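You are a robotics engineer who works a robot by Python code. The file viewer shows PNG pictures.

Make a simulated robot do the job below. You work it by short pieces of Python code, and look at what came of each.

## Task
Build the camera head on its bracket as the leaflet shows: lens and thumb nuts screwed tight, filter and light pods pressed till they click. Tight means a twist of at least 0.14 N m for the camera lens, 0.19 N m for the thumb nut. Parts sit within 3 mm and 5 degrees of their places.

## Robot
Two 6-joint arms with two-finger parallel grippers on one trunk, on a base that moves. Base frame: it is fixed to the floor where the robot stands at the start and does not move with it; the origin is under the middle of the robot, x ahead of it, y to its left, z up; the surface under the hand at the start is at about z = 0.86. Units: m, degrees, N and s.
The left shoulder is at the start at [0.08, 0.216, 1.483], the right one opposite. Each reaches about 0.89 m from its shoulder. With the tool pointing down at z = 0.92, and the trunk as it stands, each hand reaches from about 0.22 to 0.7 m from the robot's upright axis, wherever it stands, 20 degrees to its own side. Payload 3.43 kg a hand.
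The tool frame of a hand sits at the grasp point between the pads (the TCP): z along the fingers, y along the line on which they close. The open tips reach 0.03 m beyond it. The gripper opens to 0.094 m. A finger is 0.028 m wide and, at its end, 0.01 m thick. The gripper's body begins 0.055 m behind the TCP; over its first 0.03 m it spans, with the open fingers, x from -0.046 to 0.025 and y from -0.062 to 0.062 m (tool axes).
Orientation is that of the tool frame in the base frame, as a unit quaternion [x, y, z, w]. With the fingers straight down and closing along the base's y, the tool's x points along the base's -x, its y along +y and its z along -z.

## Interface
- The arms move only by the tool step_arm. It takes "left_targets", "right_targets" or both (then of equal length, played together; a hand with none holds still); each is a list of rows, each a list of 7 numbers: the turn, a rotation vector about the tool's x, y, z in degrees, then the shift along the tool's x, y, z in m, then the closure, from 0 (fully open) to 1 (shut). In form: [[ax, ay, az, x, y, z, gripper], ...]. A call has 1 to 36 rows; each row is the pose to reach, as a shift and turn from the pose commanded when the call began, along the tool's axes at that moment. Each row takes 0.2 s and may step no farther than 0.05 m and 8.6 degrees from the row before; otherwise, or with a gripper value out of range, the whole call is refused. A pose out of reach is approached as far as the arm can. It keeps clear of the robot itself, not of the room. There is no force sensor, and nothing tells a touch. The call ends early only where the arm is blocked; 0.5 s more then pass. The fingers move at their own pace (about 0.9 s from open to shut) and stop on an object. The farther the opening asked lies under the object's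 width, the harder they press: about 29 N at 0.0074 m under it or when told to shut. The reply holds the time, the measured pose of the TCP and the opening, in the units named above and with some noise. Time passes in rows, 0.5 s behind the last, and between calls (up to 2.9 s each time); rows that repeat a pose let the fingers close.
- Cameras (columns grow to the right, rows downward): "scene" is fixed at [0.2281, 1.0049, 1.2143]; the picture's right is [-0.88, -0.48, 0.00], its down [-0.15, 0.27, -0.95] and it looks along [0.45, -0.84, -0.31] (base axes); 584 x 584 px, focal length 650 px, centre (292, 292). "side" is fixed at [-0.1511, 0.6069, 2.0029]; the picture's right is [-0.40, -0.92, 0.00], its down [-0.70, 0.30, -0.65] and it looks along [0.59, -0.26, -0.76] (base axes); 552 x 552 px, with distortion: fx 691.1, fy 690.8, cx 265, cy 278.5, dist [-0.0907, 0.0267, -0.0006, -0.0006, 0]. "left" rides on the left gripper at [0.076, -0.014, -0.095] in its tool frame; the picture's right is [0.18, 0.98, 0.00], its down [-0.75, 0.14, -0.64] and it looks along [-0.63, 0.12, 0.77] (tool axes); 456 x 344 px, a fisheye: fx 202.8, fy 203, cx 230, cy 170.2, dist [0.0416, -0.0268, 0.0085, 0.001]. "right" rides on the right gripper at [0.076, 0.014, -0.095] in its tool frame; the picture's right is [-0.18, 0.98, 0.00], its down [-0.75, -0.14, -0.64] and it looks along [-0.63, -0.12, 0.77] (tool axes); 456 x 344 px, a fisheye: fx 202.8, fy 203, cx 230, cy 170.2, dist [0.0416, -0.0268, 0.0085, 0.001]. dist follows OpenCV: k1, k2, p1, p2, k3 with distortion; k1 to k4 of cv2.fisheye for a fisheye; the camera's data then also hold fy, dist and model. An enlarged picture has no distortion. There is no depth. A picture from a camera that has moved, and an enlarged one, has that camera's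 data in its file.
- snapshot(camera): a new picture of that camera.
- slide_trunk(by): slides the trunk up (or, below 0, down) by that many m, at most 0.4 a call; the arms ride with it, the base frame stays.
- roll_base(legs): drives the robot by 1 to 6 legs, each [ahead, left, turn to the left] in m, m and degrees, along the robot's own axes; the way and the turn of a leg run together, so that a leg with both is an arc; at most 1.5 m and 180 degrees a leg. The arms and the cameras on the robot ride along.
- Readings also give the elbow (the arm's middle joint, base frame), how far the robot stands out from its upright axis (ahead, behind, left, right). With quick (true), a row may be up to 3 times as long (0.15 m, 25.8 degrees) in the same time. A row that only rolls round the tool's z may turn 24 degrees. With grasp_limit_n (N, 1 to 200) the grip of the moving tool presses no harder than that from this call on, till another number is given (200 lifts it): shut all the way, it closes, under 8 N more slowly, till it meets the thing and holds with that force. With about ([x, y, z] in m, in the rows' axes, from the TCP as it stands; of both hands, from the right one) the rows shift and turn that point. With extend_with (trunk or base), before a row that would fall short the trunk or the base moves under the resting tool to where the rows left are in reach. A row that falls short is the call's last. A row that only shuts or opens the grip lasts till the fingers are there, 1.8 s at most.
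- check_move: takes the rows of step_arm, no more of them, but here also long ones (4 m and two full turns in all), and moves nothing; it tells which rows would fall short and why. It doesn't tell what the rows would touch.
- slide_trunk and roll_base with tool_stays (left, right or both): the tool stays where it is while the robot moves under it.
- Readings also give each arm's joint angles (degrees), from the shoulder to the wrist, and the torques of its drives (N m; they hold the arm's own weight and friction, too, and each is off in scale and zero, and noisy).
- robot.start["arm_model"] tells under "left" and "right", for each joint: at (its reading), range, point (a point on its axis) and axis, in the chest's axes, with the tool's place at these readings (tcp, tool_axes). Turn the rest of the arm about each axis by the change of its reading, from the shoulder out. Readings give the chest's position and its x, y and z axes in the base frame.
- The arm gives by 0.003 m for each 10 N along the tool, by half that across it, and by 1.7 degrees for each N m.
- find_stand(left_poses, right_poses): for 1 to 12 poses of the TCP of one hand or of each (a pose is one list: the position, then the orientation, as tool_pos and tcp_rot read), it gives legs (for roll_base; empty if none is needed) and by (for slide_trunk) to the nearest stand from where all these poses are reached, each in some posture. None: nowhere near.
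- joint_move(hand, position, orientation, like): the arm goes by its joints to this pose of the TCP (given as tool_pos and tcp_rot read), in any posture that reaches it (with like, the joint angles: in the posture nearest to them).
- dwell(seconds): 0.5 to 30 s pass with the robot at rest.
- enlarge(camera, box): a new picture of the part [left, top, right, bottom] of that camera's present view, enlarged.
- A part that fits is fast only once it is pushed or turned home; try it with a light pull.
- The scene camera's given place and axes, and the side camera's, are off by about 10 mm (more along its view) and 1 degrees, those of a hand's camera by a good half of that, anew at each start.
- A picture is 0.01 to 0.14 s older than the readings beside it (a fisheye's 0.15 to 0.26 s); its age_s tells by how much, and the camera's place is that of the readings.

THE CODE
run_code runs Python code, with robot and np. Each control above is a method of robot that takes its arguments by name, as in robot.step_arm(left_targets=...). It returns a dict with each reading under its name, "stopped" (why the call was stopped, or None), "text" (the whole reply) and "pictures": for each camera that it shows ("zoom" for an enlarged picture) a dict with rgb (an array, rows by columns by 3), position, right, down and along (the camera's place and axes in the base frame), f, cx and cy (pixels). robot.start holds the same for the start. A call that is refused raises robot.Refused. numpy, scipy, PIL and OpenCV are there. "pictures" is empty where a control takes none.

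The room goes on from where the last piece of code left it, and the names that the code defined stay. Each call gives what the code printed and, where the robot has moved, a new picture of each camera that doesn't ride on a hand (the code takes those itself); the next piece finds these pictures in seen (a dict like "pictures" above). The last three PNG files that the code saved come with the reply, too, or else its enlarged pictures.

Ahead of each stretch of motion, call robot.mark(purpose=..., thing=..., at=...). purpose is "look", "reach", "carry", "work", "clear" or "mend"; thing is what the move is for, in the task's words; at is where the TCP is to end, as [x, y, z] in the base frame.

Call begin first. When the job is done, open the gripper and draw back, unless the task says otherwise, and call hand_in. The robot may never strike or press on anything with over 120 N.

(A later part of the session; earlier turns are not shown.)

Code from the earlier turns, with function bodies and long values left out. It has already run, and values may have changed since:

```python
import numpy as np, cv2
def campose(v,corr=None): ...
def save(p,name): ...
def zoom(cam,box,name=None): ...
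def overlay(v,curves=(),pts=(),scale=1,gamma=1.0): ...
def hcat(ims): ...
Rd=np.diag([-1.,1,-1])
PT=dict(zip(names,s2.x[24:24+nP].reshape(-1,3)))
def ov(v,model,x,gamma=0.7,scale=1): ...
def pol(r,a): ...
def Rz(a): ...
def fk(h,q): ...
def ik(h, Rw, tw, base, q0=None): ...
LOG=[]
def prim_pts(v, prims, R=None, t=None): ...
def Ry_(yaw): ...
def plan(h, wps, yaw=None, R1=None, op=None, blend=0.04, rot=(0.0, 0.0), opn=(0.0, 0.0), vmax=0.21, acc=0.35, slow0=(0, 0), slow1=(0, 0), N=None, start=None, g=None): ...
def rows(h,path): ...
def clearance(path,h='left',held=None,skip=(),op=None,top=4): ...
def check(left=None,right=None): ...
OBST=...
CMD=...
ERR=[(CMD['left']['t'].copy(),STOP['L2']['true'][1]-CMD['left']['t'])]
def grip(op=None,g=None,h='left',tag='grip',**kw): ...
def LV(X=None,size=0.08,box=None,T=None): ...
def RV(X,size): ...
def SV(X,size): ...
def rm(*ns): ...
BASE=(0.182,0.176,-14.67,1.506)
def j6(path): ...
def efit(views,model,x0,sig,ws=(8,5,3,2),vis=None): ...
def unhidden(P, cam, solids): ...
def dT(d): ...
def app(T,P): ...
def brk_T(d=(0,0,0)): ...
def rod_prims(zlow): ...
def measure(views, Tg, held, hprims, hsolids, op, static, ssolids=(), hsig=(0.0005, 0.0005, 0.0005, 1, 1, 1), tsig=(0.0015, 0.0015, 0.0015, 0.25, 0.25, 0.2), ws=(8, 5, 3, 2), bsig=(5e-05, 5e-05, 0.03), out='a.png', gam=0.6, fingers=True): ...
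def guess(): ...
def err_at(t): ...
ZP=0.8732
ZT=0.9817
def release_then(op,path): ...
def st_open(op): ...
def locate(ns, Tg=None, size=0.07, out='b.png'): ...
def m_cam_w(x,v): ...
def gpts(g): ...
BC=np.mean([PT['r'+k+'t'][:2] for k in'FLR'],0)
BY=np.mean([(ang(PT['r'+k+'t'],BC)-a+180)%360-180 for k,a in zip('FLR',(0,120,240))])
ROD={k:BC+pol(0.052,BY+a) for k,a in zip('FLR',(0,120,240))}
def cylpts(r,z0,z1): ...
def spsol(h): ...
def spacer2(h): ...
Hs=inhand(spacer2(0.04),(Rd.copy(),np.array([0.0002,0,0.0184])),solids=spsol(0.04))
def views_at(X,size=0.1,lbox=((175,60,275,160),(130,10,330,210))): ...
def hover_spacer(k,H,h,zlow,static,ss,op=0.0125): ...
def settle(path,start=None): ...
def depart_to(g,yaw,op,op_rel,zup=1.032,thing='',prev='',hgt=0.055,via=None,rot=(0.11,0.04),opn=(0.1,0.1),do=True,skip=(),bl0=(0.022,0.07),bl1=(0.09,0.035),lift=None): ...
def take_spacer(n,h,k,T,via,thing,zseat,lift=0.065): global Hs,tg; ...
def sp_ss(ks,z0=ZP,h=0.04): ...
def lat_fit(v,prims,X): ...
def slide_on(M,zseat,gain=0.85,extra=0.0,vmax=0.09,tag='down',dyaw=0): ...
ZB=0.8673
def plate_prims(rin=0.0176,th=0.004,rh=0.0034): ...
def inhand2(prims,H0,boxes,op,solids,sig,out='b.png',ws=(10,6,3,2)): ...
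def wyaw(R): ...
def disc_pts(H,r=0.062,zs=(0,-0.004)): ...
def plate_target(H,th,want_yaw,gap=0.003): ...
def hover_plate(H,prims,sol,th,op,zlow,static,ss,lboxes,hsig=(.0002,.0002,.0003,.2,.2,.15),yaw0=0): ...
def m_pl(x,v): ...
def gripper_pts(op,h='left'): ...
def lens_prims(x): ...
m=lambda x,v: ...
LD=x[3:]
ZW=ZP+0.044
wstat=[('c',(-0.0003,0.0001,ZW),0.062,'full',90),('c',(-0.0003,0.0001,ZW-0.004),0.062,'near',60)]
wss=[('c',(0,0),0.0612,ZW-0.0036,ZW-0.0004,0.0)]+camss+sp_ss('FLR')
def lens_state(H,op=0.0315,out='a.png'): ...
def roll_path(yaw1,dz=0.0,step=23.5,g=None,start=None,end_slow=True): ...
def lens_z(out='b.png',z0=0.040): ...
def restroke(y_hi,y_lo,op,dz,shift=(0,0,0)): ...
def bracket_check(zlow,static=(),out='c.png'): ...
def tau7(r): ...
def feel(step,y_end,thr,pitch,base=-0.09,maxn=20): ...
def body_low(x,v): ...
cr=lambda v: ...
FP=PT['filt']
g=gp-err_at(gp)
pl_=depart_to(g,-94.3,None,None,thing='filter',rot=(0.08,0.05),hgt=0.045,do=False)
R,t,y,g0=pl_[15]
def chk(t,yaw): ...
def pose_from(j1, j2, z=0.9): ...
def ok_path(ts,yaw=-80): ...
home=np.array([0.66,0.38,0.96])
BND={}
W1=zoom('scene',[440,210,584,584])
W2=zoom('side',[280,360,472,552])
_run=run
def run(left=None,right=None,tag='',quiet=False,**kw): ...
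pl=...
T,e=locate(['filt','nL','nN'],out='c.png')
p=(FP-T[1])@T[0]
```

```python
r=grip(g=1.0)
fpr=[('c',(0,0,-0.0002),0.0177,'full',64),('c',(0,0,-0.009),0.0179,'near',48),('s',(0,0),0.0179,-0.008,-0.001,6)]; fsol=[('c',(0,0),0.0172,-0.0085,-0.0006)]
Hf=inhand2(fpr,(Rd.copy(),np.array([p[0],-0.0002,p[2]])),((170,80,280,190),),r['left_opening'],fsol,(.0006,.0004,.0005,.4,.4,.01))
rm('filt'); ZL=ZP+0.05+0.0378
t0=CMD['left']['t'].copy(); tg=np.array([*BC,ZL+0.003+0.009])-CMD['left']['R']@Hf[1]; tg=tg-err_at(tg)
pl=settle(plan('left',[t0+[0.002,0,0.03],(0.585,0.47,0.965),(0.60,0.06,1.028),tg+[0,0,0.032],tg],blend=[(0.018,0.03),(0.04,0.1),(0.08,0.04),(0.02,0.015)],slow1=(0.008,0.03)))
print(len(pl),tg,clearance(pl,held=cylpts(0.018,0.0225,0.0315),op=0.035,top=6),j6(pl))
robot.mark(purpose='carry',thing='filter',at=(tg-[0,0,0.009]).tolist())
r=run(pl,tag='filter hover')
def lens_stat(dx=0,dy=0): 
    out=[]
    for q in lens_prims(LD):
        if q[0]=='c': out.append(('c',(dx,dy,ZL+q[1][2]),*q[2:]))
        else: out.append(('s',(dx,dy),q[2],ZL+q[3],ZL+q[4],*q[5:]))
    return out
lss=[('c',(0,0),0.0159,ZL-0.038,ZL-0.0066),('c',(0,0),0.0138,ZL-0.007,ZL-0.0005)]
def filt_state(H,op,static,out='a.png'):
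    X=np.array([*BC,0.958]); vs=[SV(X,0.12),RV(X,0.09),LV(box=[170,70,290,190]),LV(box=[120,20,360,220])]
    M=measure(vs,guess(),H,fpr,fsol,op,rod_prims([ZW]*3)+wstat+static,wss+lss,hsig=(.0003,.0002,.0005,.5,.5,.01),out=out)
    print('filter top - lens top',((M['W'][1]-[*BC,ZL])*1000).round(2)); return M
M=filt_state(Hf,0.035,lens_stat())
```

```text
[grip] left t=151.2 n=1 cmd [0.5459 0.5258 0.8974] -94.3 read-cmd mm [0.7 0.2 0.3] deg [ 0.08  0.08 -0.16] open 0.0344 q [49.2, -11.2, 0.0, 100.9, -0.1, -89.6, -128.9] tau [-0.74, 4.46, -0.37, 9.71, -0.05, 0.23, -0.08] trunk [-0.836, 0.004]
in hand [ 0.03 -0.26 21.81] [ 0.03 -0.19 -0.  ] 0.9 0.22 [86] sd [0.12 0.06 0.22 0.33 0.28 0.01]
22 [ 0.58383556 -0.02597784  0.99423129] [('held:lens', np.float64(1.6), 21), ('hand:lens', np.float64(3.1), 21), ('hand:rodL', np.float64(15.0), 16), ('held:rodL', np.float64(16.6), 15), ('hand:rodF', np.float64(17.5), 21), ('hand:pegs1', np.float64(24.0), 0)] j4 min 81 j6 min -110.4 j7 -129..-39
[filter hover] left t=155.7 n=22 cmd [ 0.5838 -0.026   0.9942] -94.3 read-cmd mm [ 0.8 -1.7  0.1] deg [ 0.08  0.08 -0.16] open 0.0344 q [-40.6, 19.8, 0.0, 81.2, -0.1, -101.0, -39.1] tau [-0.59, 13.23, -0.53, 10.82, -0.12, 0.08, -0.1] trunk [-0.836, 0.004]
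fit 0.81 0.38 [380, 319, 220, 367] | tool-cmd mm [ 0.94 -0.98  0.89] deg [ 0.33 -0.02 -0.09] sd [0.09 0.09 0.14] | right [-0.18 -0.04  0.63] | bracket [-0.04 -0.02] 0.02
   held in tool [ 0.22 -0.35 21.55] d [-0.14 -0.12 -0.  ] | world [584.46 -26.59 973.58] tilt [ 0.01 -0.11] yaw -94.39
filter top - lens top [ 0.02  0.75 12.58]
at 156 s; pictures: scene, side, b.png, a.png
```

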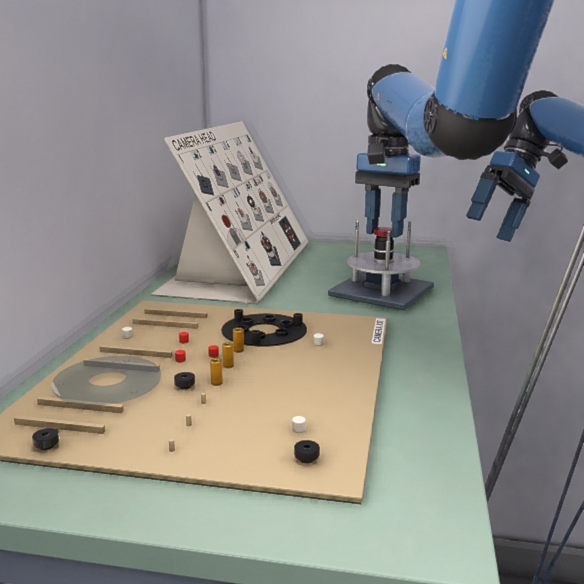

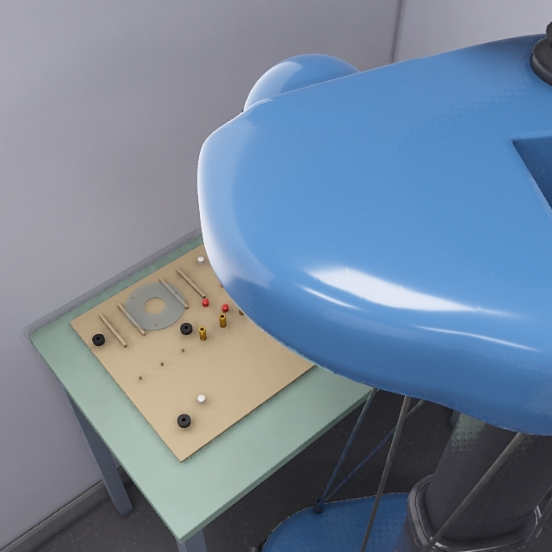

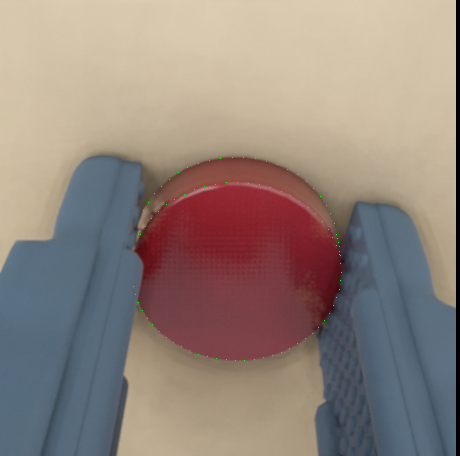

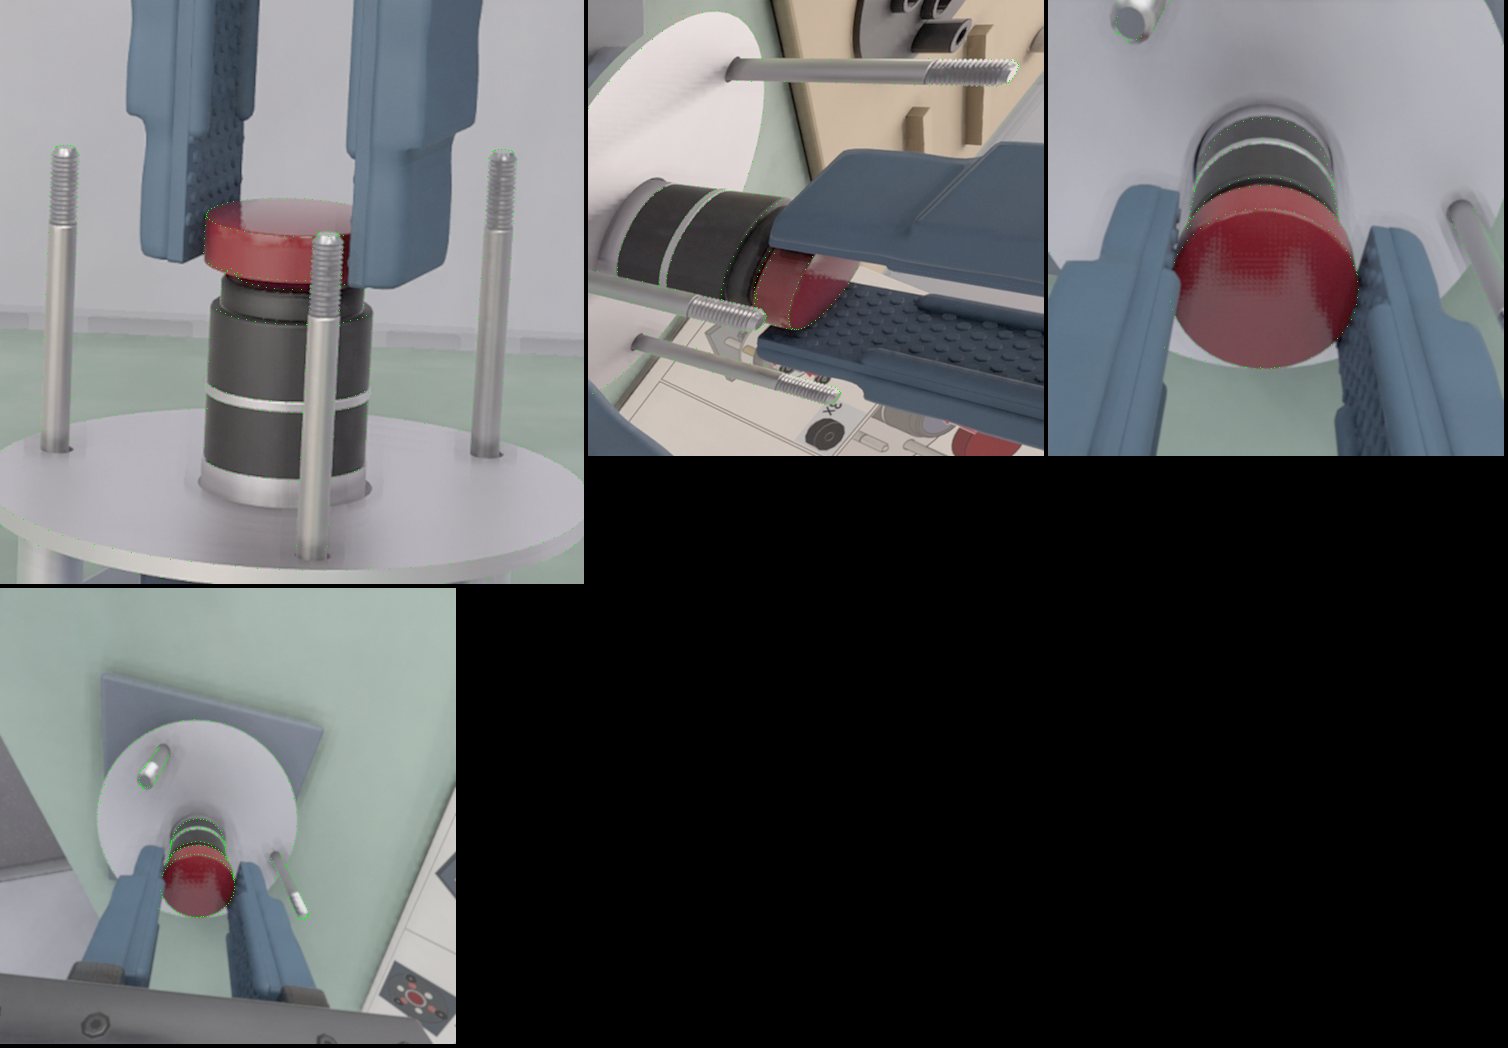

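```python
ERR.append((CMD['left']['t'].copy(),M['e']))
t0=CMD['left']['t'].copy(); d=np.array([0,-0.00065,0])
pl=settle(plan('left',[t0+d+[0,0,-0.0015],t0+d+[0,0,-0.0096-0.0048]],blend=0.001,vmax=0.012))
robot.mark(purpose='work',thing='filter',at=(t0+d-[0,0,0.0096]).tolist())
r=run(pl,tag='filter press')
_guess=guess
def guess_read():
    t=np.array(LOG[-1][1]['left_tool_pos']); R,tg=_guess(); return R,np.array([tg[0],tg[1],t[2]])
guess=guess_read
M=filt_state(M['H'],0.035,[q for q in lens_stat() if q[0]=='s' and q[3]<ZL-0.02 or q[0]=='c' and q[1][2]<ZL-0.015])
guess=_guess
save(hcat([overlay(SV(np.array([*BC,0.957]),0.06),gamma=0.6),overlay(RV(np.array([*BC,0.955]),0.05),gamma=0.6)]),'b.png')
```

```text
[filter press] left t=157.6 n=9 cmd [ 0.5838 -0.0266  0.9798] -94.3 read-cmd mm [-0.  -0.9  6.1] deg [ 0.08 -0.08  0.  ] open 0.0344 q [-40.7, 20.0, 0.0, 79.1, -0.1, -99.2, -39.0] tau [-1.26, 10.01, -0.62, 6.19, 0.11, 0.83, -0.08] trunk [-0.836, 0.004]
fit 0.82 0.38 [344, 254, 192, 340] | tool-cmd mm [ 0.75 -1.26  5.94] deg [ 0.45 -0.16 -0.16] sd [0.09 0.08 0.14] | right [ 0.37 -0.64  0.3 ] | bracket [-0.02 -0.04] 0.02
   held in tool [ 0.32 -0.39 21.35] d [-0.47  0.04 -0.  ] | world [584.28 -27.37 964.42] tilt [ 0.13 -0.72] yaw -94.47
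filter top - lens top [-0.16 -0.04  3.42]
at 158 s; pictures: scene, side, a.png, b.png
```

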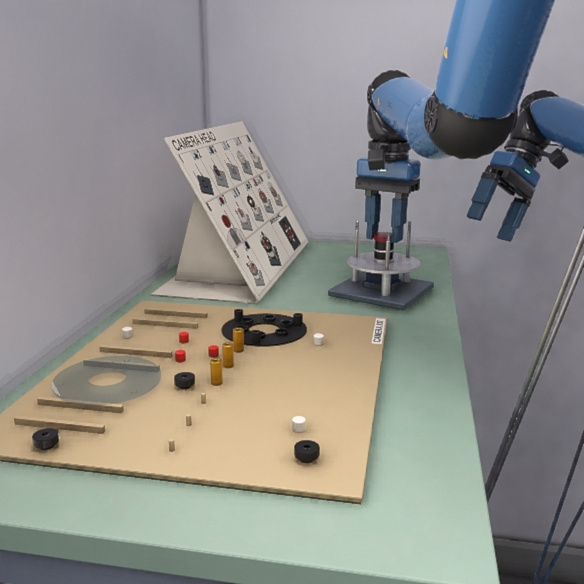

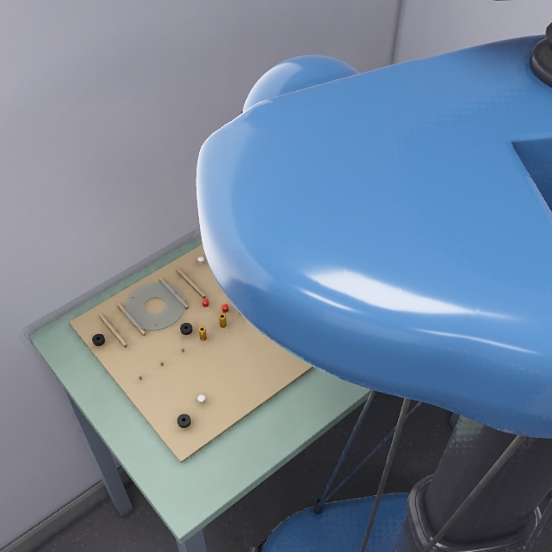

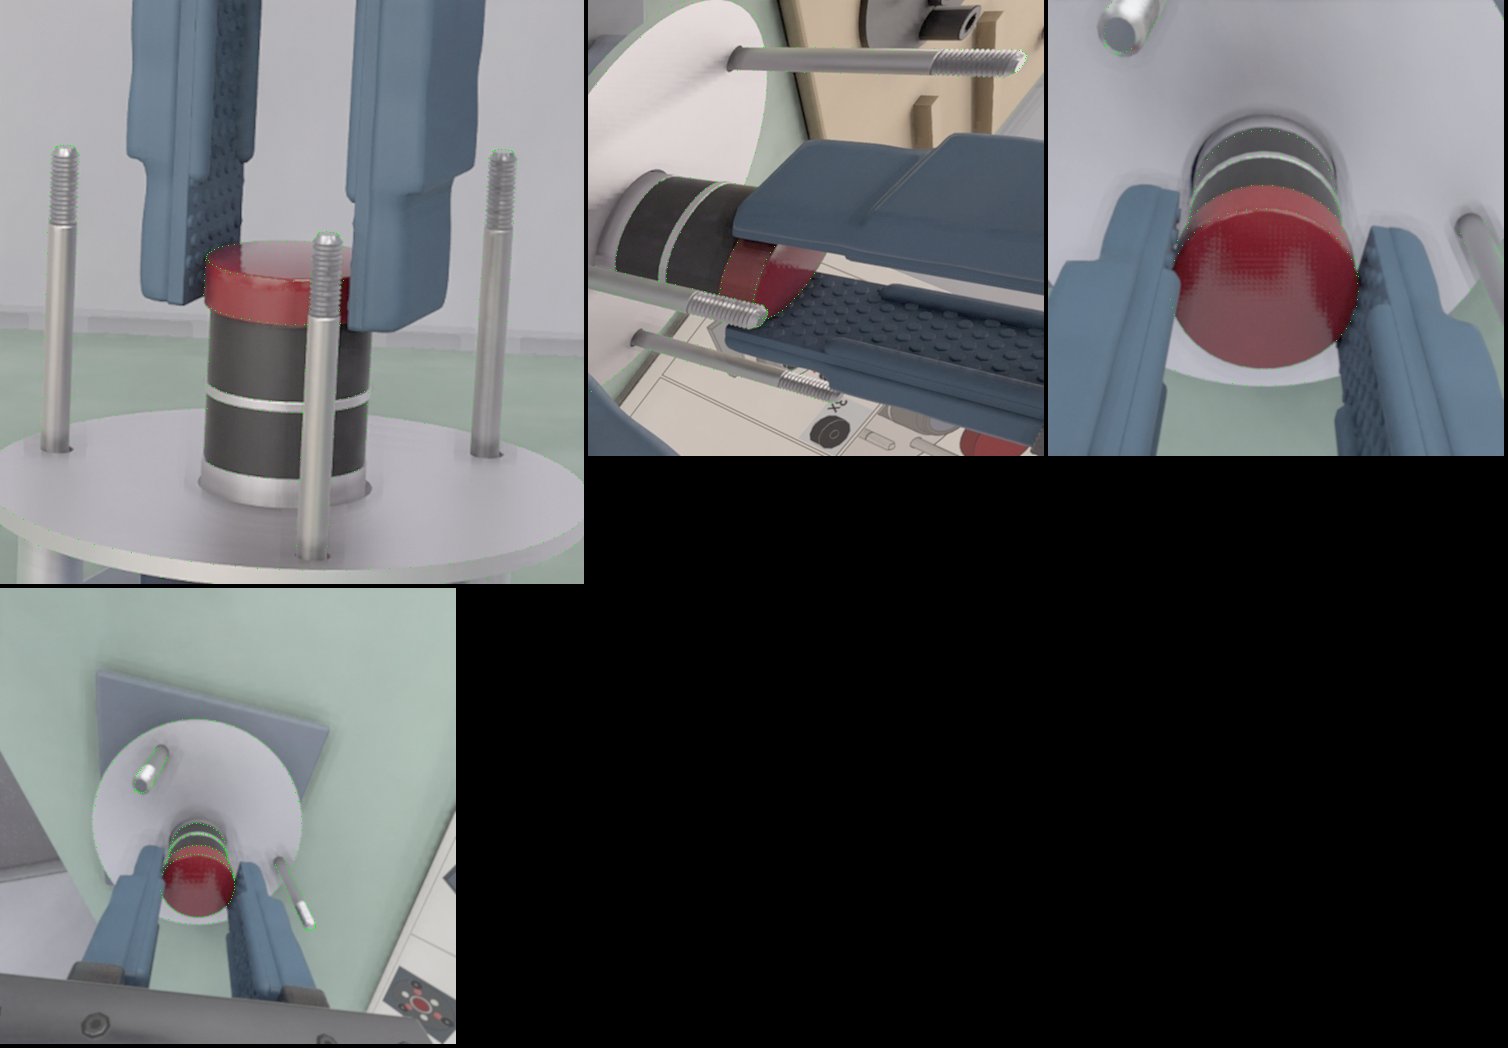

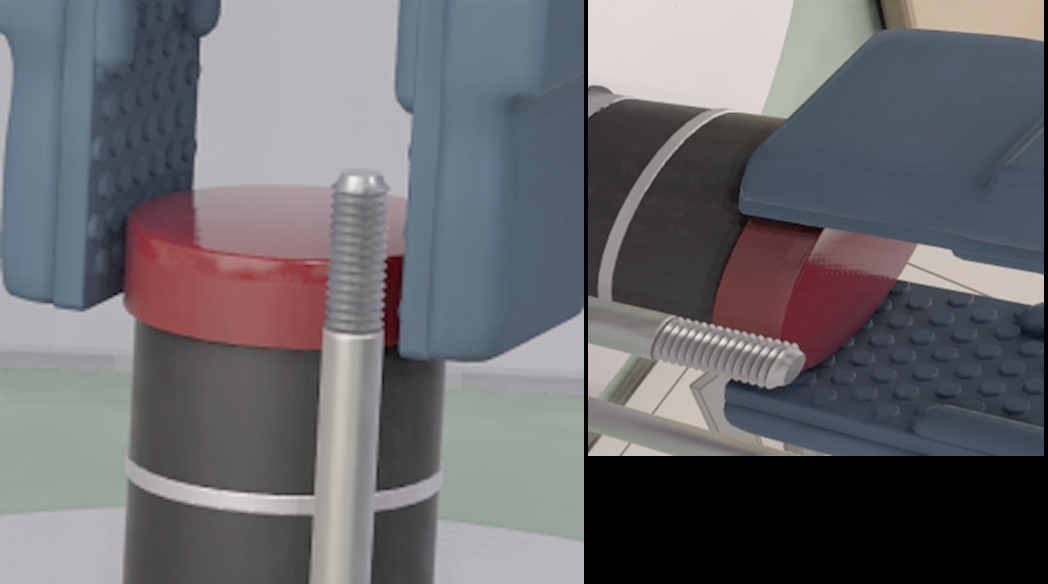

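```python
def filt_z(out=None):
    v=SV(np.array([*BC,0.957]),0.06); Tg=guess_read(); op=LOG[-1][1]['left_opening']
    so=[('g',Tg,op+0.001),('g',Tg,op-0.003)]+[('c',brk_T(),pol(0.052,a),0.0038,ZP,ZT+0.001) for a in(0,120,240)]
    band=[q for q in lens_stat() if q[0]=='c' and ZL-0.03<q[1][2]<ZL-0.015]
    def m(x,v):
        a=prim_pts(v,fpr,None,np.array([BC[0]+x[0],BC[1],ZL+x[1]])); b=prim_pts(v,band,None,np.array([*BC,x[2]])); return np.vstack([a[0],b[0]]),np.vstack([a[1],b[1]])
    vis=lambda x,v: unhidden(m(x,v)[0],campose(v)[1],so)
    res=[efit([v],m,[0,z,0],[.0005,.002,.001],ws=(6,4,2),vis=vis) for z in(0.003,0.0045,0.006)]
    x,q=max(res,key=lambda r:r[1]['inl']*sum(r[1]['n'])); print('filter top over lens top %.2f, lens dz %.2f, rel %.2f'%(x[1]*1000,x[2]*1000,(x[1]-x[2])*1000),q['inl'],q['n'])
    im=overlay(v,[m(x,v)[0][vis(x,v)]],gamma=0.6)
    if out: save(im,out)
    return im
i1=filt_z()
t0=CMD['left']['t'].copy()
r=run(plan('left',[t0+[0,0,-0.004]],vmax=0.008),tag='filter press 2')
i2=filt_z(); save(hcat([i1,i2]),'a.png')
```

```text
filter top over lens top 3.14, lens dz -0.05, rel 3.19 0.81 [64]
[filter press 2] left t=158.4 n=3 cmd [ 0.5838 -0.0266  0.9758] -94.3 read-cmd mm [-0.  -1.1  9.9] deg [-0.09 -0.24  0.  ] open 0.0345 q [-40.7, 20.0, 0.0, 78.9, -0.2, -98.9, -38.9] tau [-1.44, 6.87, -0.26, 2.7, 0.24, 1.52, -0.06] trunk [-0.836, 0.004]
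filter top over lens top 3.19, lens dz -0.03, rel 3.23 0.75 [61]
at 158 s; pictures: scene, side, a.png
```

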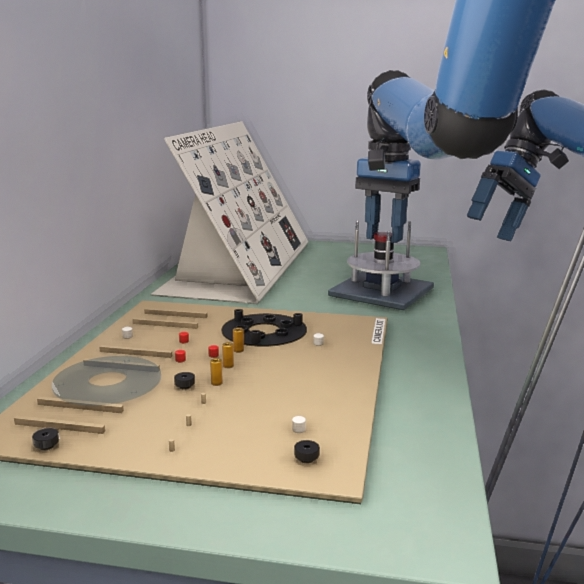

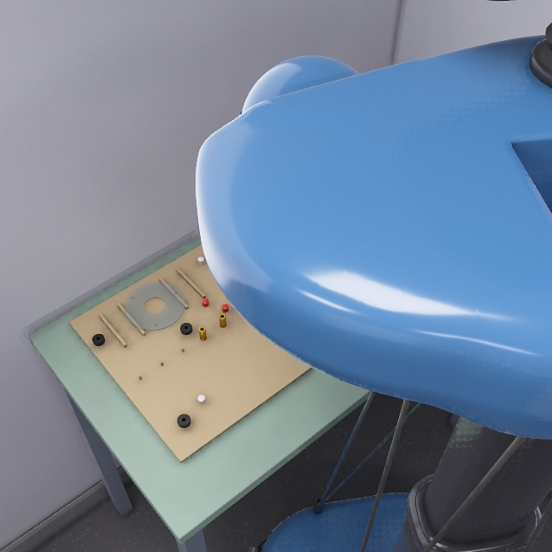

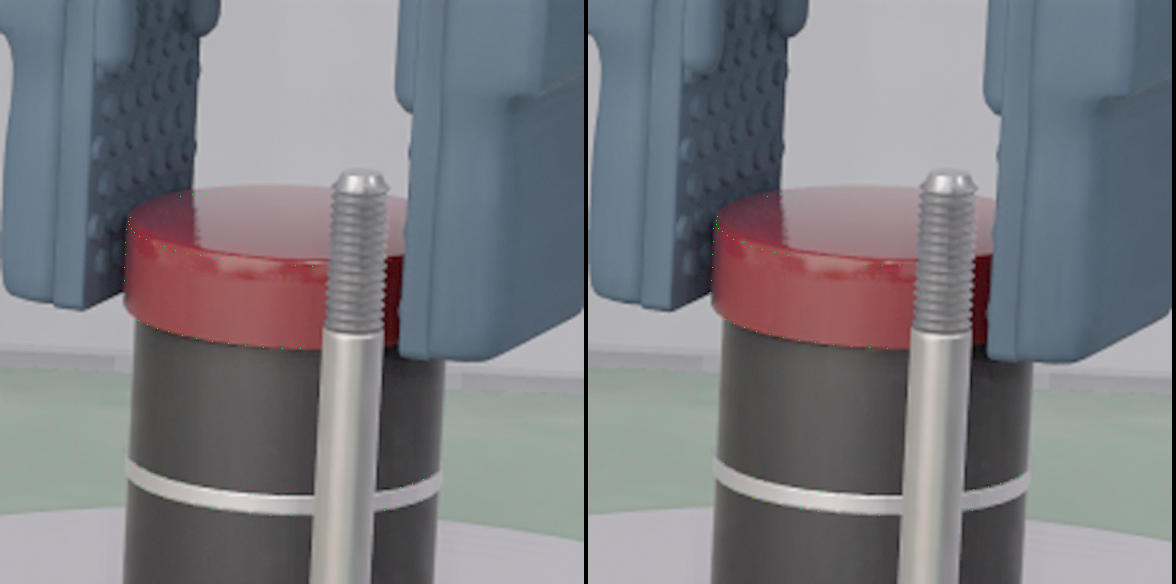

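```python
t0=CMD['left']['t'].copy()
r=run(plan('left',[t0+[0,0,0.0088]],vmax=0.03),tag='unload')
r=run(settle(plan('left',[t0+[0,0,0.0088+0.004]],vmax=0.01)),tag='pull',grasp_limit_n=1.5)
i3=filt_z(); save(hcat([i2,i3]),'a.png')
```

```text
[unload] left t=159.2 n=2 cmd [ 0.5838 -0.0266  0.9846] -94.3 read-cmd mm [-0.7 -1.6  1.6] deg [ 0.23 -0.25  0.  ] open 0.0347 q [-40.8, 19.8, 0.0, 79.6, -0.3, -99.3, -38.8] tau [-1.92, 13.08, -0.55, 9.59, 0.25, 0.18, -0.12] trunk [-0.836, 0.004]
[pull] left t=160.4 n=5 cmd [ 0.5838 -0.0266  0.9886] -94.3 read-cmd mm [-1.1 -0.5 -0.8] deg [0.01 0.16 0.  ] open 0.0354 q [-40.7, 19.7, 0.0, 80.3, 0.1, -99.9, -38.9] tau [-0.53, 15.57, -0.43, 11.68, -0.07, -0.01, -0.11] trunk [-0.836, 0.004]
filter top over lens top 5.90, lens dz 0.12, rel 5.78 0.88 [49]
at 160 s; pictures: scene, side, a.png
```

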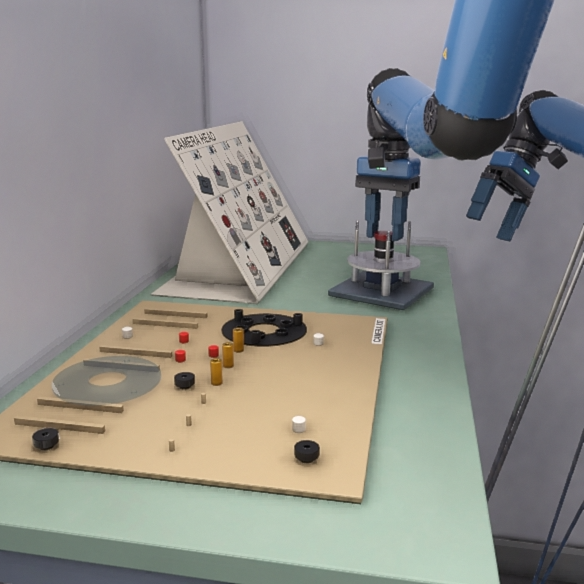

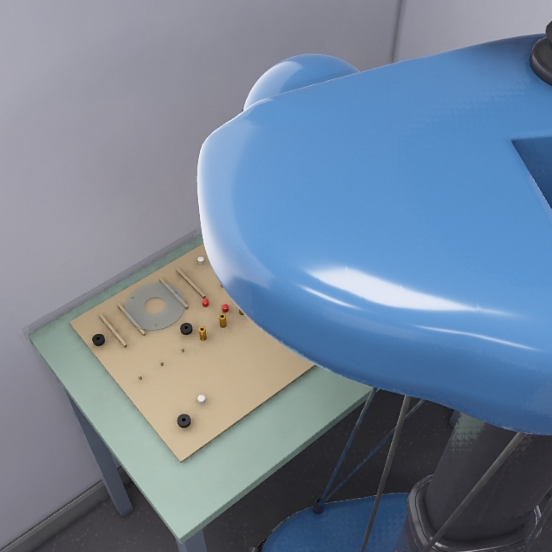

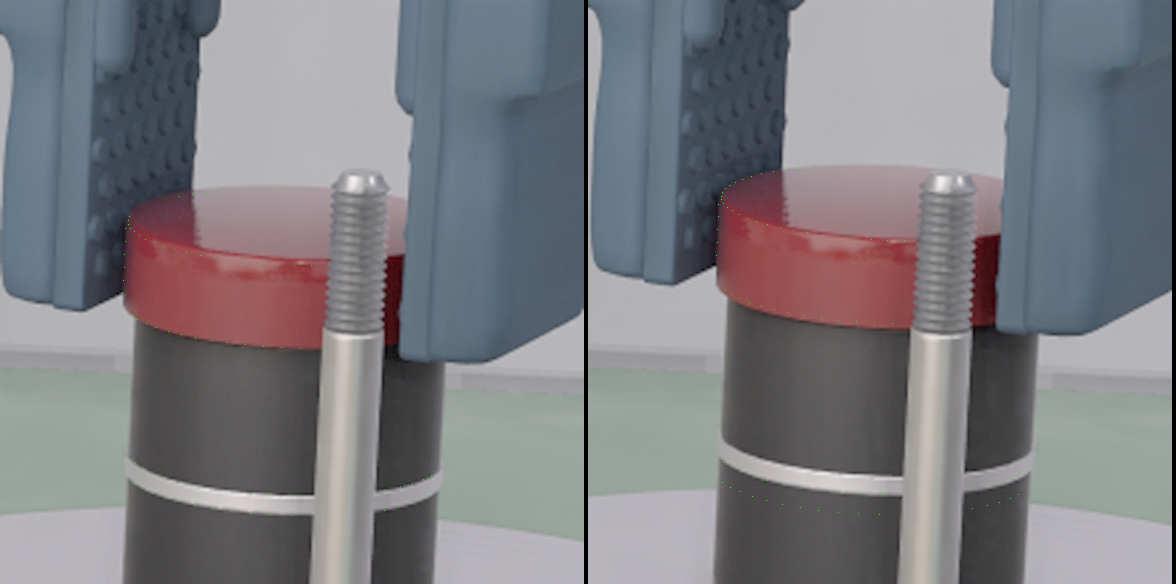

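```python
t0=CMD['left']['t'].copy()
r=run(plan('left',[t0+[0,0,-0.0042]],vmax=0.01),tag='set back')
robot.mark(purpose='clear',thing='filter',at=[*t0[:2],1.03])
r=grip(op=0.044,tag='release',grasp_limit_n=200)
OBST['lens']=(*BC,0.018,ZL+0.0032)
i4=filt_z()
gp=np.array([*PT['b3'][:2],ZB+0.03-0.011+0.03]); g=gp-err_at(gp)
pl=depart_to(g,-94.3,0.025,None,thing='brass spacer',rot=(0.08,0.05),hgt=0.045,opn=(0.07,0.07),zup=1.03,do=False); print(check(pl))
X=np.array([*BC,0.92]); vs=[SV(X,0.15),RV(X,0.15)]
x,q=efit(vs,m_pl,[*BC,ZP+0.044,0,0,BY],[.001,.001,.001,1,1,.5]); print('plate',(x[:3]-[*BC,ZP+0.044])*1000,x[3:],q['inl'])
save(hcat([i4]+[ov(v,m_pl,x) for v in vs]),'a.png')
```

```text
[set back] left t=161.3 n=3 cmd [ 0.5838 -0.0266  0.9844] -94.3 read-cmd mm [ 1.  -1.   1.8] deg [-0.08  0.08  0.  ] open 0.0355 q [-40.6, 19.8, 0.0, 79.5, 0.1, -99.2, -39.0] tau [-1.03, 12.66, -0.47, 8.84, -0.11, 0.28, -0.03] trunk [-0.836, 0.004]
[release] left t=162.1 n=1 cmd [ 0.5838 -0.0266  0.9844] -94.3 read-cmd mm [ 0.3 -0.6  0.4] deg [-0.08  0.08  0.  ] open 0.0442 q [-40.6, 19.6, 0.0, 79.6, 0.1, -99.1, -38.9] tau [-0.76, 14.08, -0.41, 10.37, -0.1, 0.09, -0.05] trunk [-0.836, 0.004]
filter top over lens top 3.89, lens dz -0.04, rel 3.93 0.64 [75]
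16 [('hand:lens', np.float64(3.4), 0), ('hand:b3', np.float64(5.5), 12), ('hand:rodL', np.float64(6.3), 4), ('hand:rC', np.float64(11.2), 15), ('hand:rodF', np.float64(11.7), 0)] j4 min 81 j6 min -107.4 j7 -87..-39
every row is in reach
plate [-0.13887338 -0.04912448  0.07946256] [ 0.00948372 -0.02633242 -4.40066014] 0.86
at 162 s; pictures: scene, side, a.png
```

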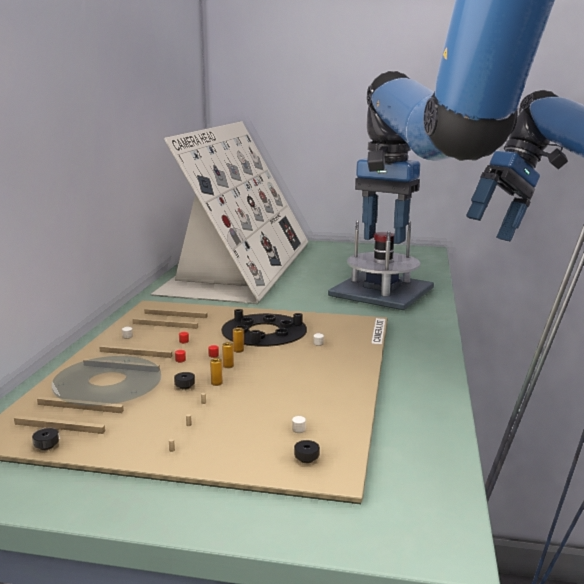

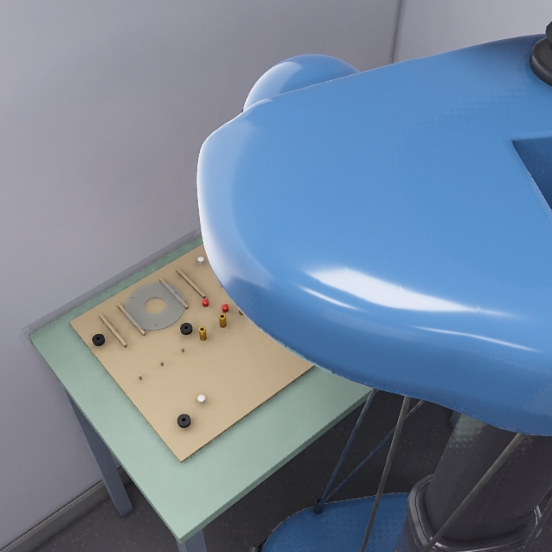

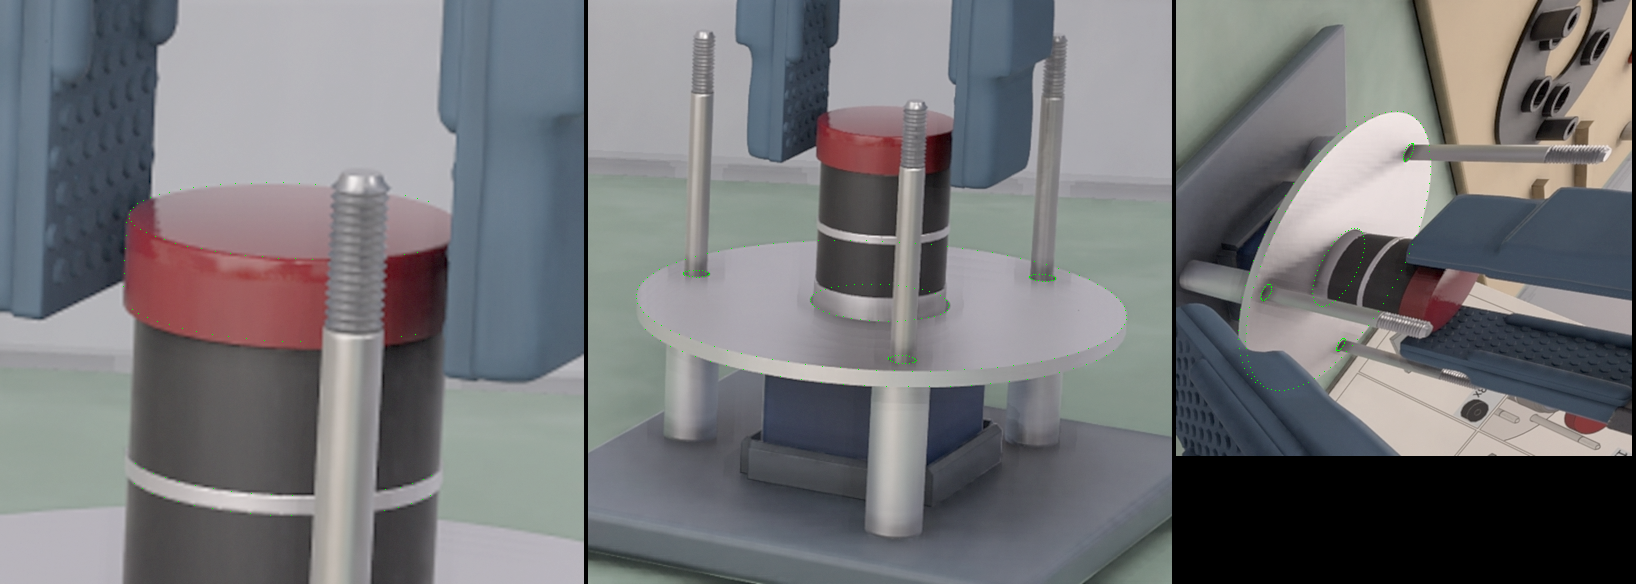

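```python
r=depart_to(g,-94.3,0.025,None,thing='brass spacer',rot=(0.08,0.05),hgt=0.045,opn=(0.07,0.07),zup=1.036)
i5=filt_z('c.png')
T,e=locate(['b3','b2','b1','rA','rB','w1'],out=None); p=(PT['b3']-T[1])@T[0]; print('b3 in tool',(p*1000).round(2))
ERR.append((CMD['left']['t'].copy(),e))
assert abs(p[0])<0.002 and abs(p[1])<0.0015
r=take_spacer('b3',0.03,'R',T,(0.612,0.03,1.04),'brass spacer',ZW,lift=0.055)
fstat=[('c',(0,0,ZL+0.003),0.0177,'full',48),('c',(0,0,ZL-0.0058),0.0179,'near',40)]+[q for q in lens_stat() if q[0]=='c' and ZL-0.03<q[1][2]<ZL-0.015]
fss=lss+[('c',(0,0),0.0172,ZL-0.0054,ZL+0.0026)]
M=hover_spacer('R',Hs,0.03,[ZW]*3,wstat+fstat,wss+fss)
```

```text
17 [('hand:lens', np.float64(3.4), 0), ('hand:b3', np.float64(5.5), 13), ('hand:rodL', np.float64(11.0), 4), ('hand:rC', np.float64(11.2), 16), ('hand:rodF', np.float64(11.7), 0)] j4 min 81 j6 min -108.3 j7 -87..-39
[to brass spacer] left t=165.6 n=17 cmd [0.6632 0.3193 0.9155] -94.3 read-cmd mm [ 1.1 -2.3  0.8] deg [-0.01 -0.32 -0.16] open 0.0252 q [7.0, -0.4, 0.0, 93.3, 0.0, -92.7, -86.8] tau [-1.02, 7.94, -0.61, 10.65, -0.16, 0.13, -0.05] trunk [-0.836, 0.004]
filter top over lens top 3.19, lens dz -0.02, rel 3.21 0.86 [84]
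locate: tool-cmd mm [ 0.89 -1.47  2.61] deg [ 0.04  0.08 -0.26] res [('b3', 0.4, 0.75), ('b2', 0.33, 0.9), ('b1', 1.23, 0.8), ('rA', 0.05, 0.81), ('rB', 0.32, 0.93), ('w1', 0.09, 0.98)]
b3 in tool [ 0.86 -1.09 20.72]
in hand [ 0.8  -0.38 20.77] [ 0.23 -1.05  0.  ] 0.86 0.33 [28]
17 [('held:rodR', np.float64(2.3), 16), ('hand:v3', np.float64(11.8), 0), ('hand:rC', np.float64(12.3), 0), ('held:ring', np.float64(13.3), 0), ('hand:ring', np.float64(17.5), 0)] j4 min 82 j6 min -110.3 j7 -87..-33
[b3 hover] left t=169.9 n=17 cmd [ 0.5543 -0.0692  1.0347] -94.3 read-cmd mm [-0.6 -0.5  1.1] deg [-0.08 -0.08 -0.07] open 0.0123 q [-46.3, 24.0, 0.0, 82.0, 0.1, -106.0, -33.4] tau [-0.37, 14.31, -0.55, 10.39, -0.09, 0.15, -0.1] trunk [-0.836, 0.004]
fit 0.8 0.42 [149, 279, 127, 385] | tool-cmd mm [-0.03 -1.7   0.63] deg [0.54 0.2  0.01] sd [0.12 0.17 0.15] | right [-0.12 -0.03  0.5 ] | bracket [-0.01 -0.  ] 0.02
   held in tool [-0.32 -0.13 20.22] d [-0.02  0.21 -0.  ] | world [ 554.1   -71.05 1015.15] tilt [-0.28  0.48] yaw -94.28
bottom - rod tip mm [-1.29 -0.91  3.45]
at 170 s; pictures: scene, side, c.png, b.png, a.png
```

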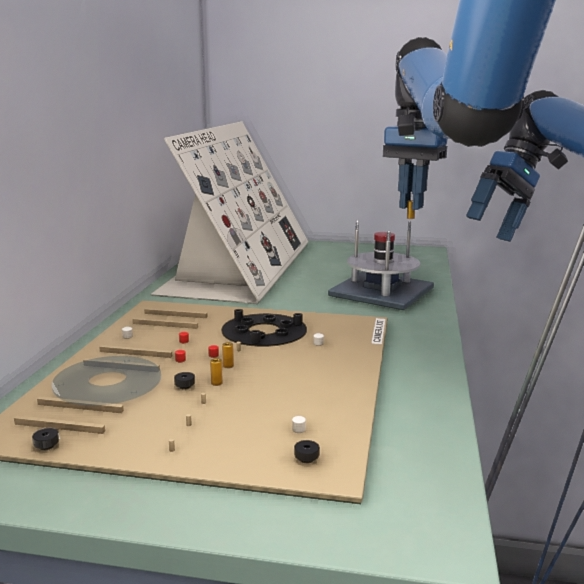

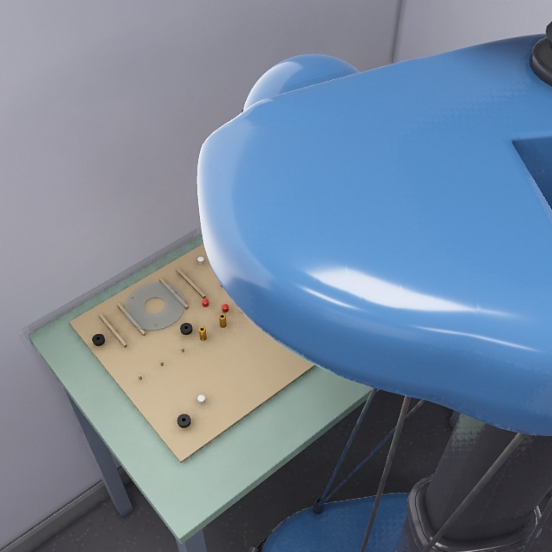

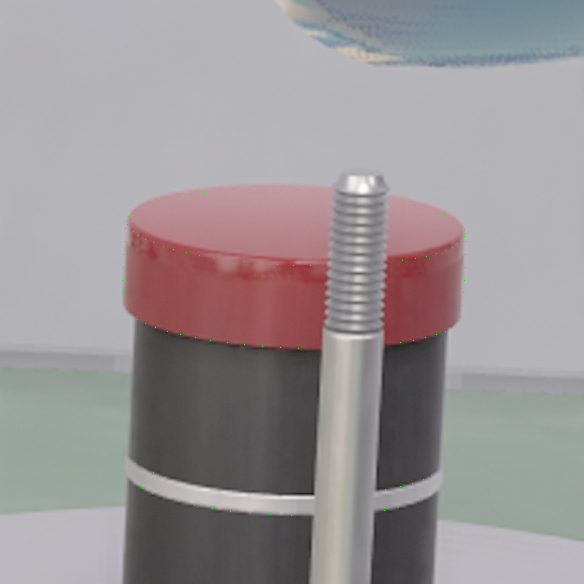

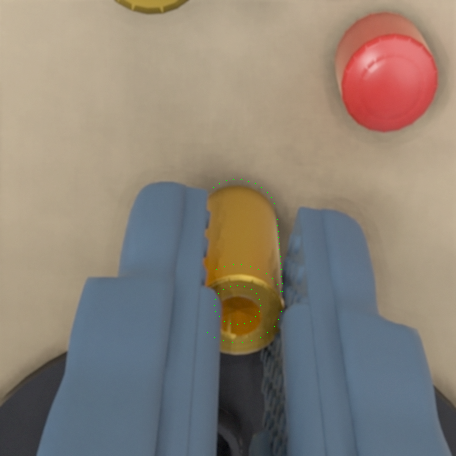

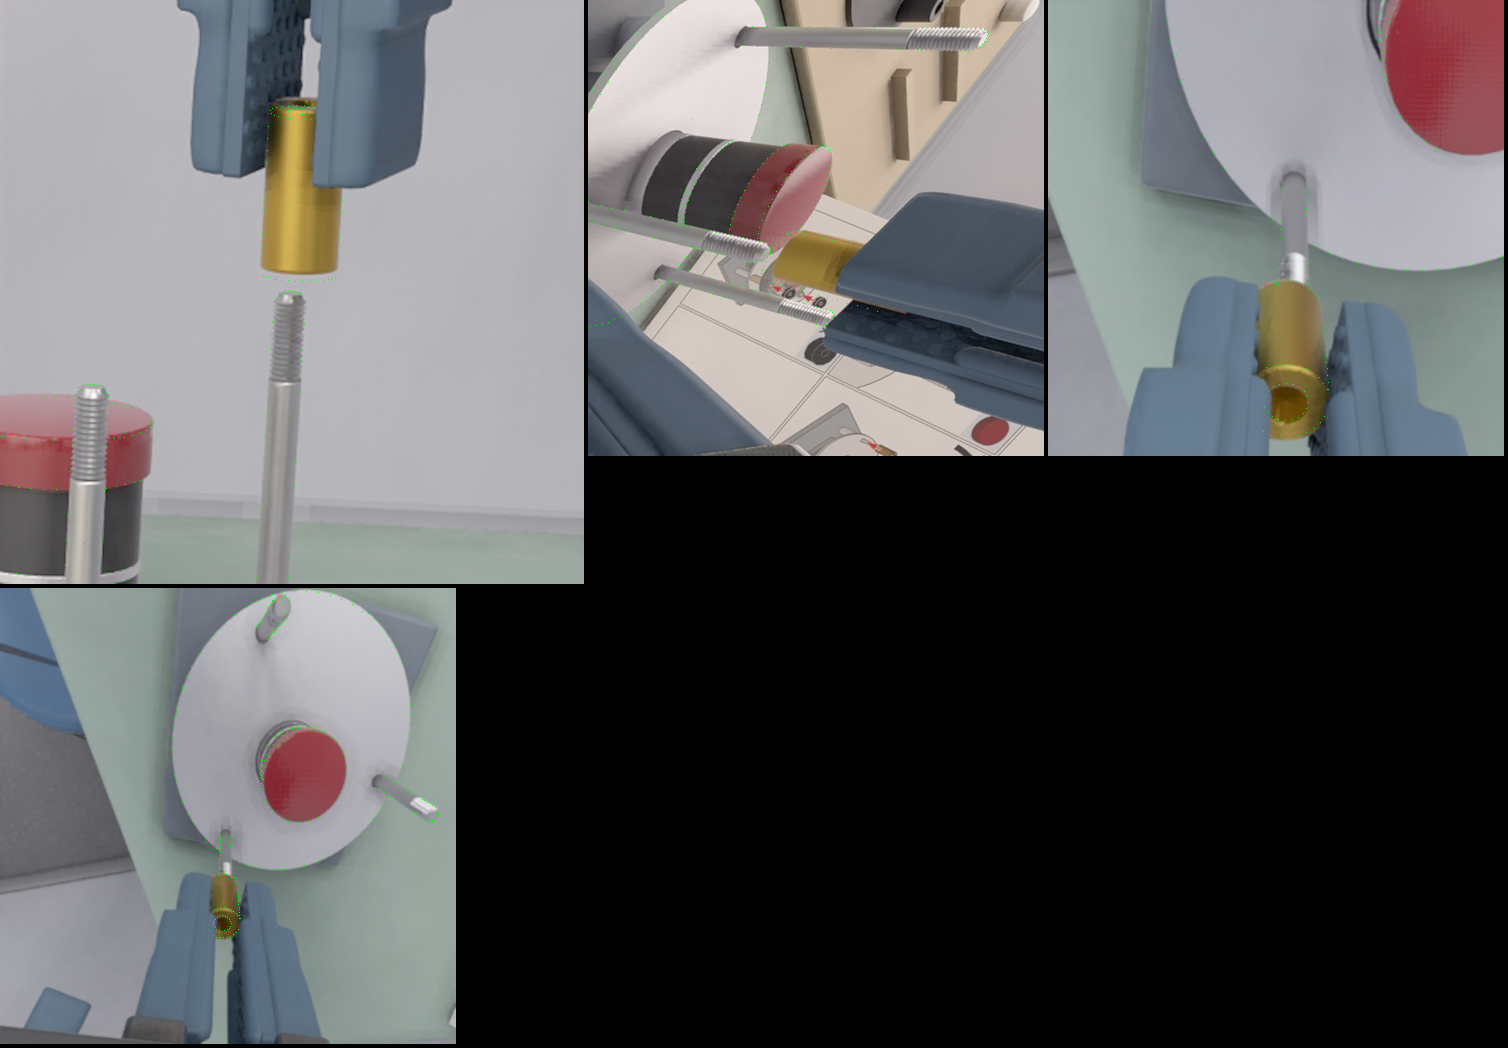

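```python
import io,contextlib
def best_measure(vs,Tgs,Hs_,*a,out='a.png',**kw):
    res=[]
    for Tg in Tgs:
        for H in Hs_:
            with contextlib.redirect_stdout(io.StringIO()): m=measure(vs,Tg,H,*a,out=None,**kw)
            res.append((m['q']['inl']*sum(m['q']['n']),m))
    print('scores',[round(s) for s,_ in res]); m=max(res,key=lambda x:x[0])[1]
    return measure(vs,m['T'],(Hs_[0][0],m['H'][1]) if kw.pop('resetR',True) else m['H'],*a,out=out,**{**kw,'ws':(4,3,2)})
def hover_spacer(k,H,h,zlow,static,ss,op=0.0125):
    X=np.array([*ROD[k],ZT]); vs=views_at(X,0.09)
    if k=='L': vs[1]=RV(X-[0,0,0.008],0.05)
    G=guess(); M=best_measure(vs,[G],[(Rd.copy(),np.array([x_,-0.00025,z_])) for x_ in(H[1][0],) for z_ in(H[1][2]-0.0014,H[1][2],H[1][2]+0.0014)],spacer2(h),spsol(h),op,rod_prims(zlow)+static,ss,hsig=(.0008,.0002,.0008,.4,1.0,.01))
    b=app(M['W'],np.array([0,0,-h])); M['off']=b-X; print('bottom - rod tip mm',(M['off']*1000).round(2)); return M
M=hover_spacer('R',(Rd,np.array([0,0,0.019])),0.03,[ZW]*3,wstat+fstat,wss+fss)
```

```text
scores [779, 782, 767]
fit 0.8 0.42 [168, 276, 140, 384] | tool-cmd mm [-0.28 -1.84  0.43] deg [ 0.61  0.09 -0.  ] sd [0.11 0.16 0.16] | right [-0.13 -0.02  0.51] | bracket [-0.02 -0.  ] 0.01
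   held in tool [ 0.49 -0.3  18.43] d [ 0.11 -0.61  0.  ] | world [ 553.77  -70.37 1016.74] tilt [0.   0.24] yaw -94.3
bottom - rod tip mm [-1.49 -0.08  5.04]
at 170 s; pictures: a.png
```

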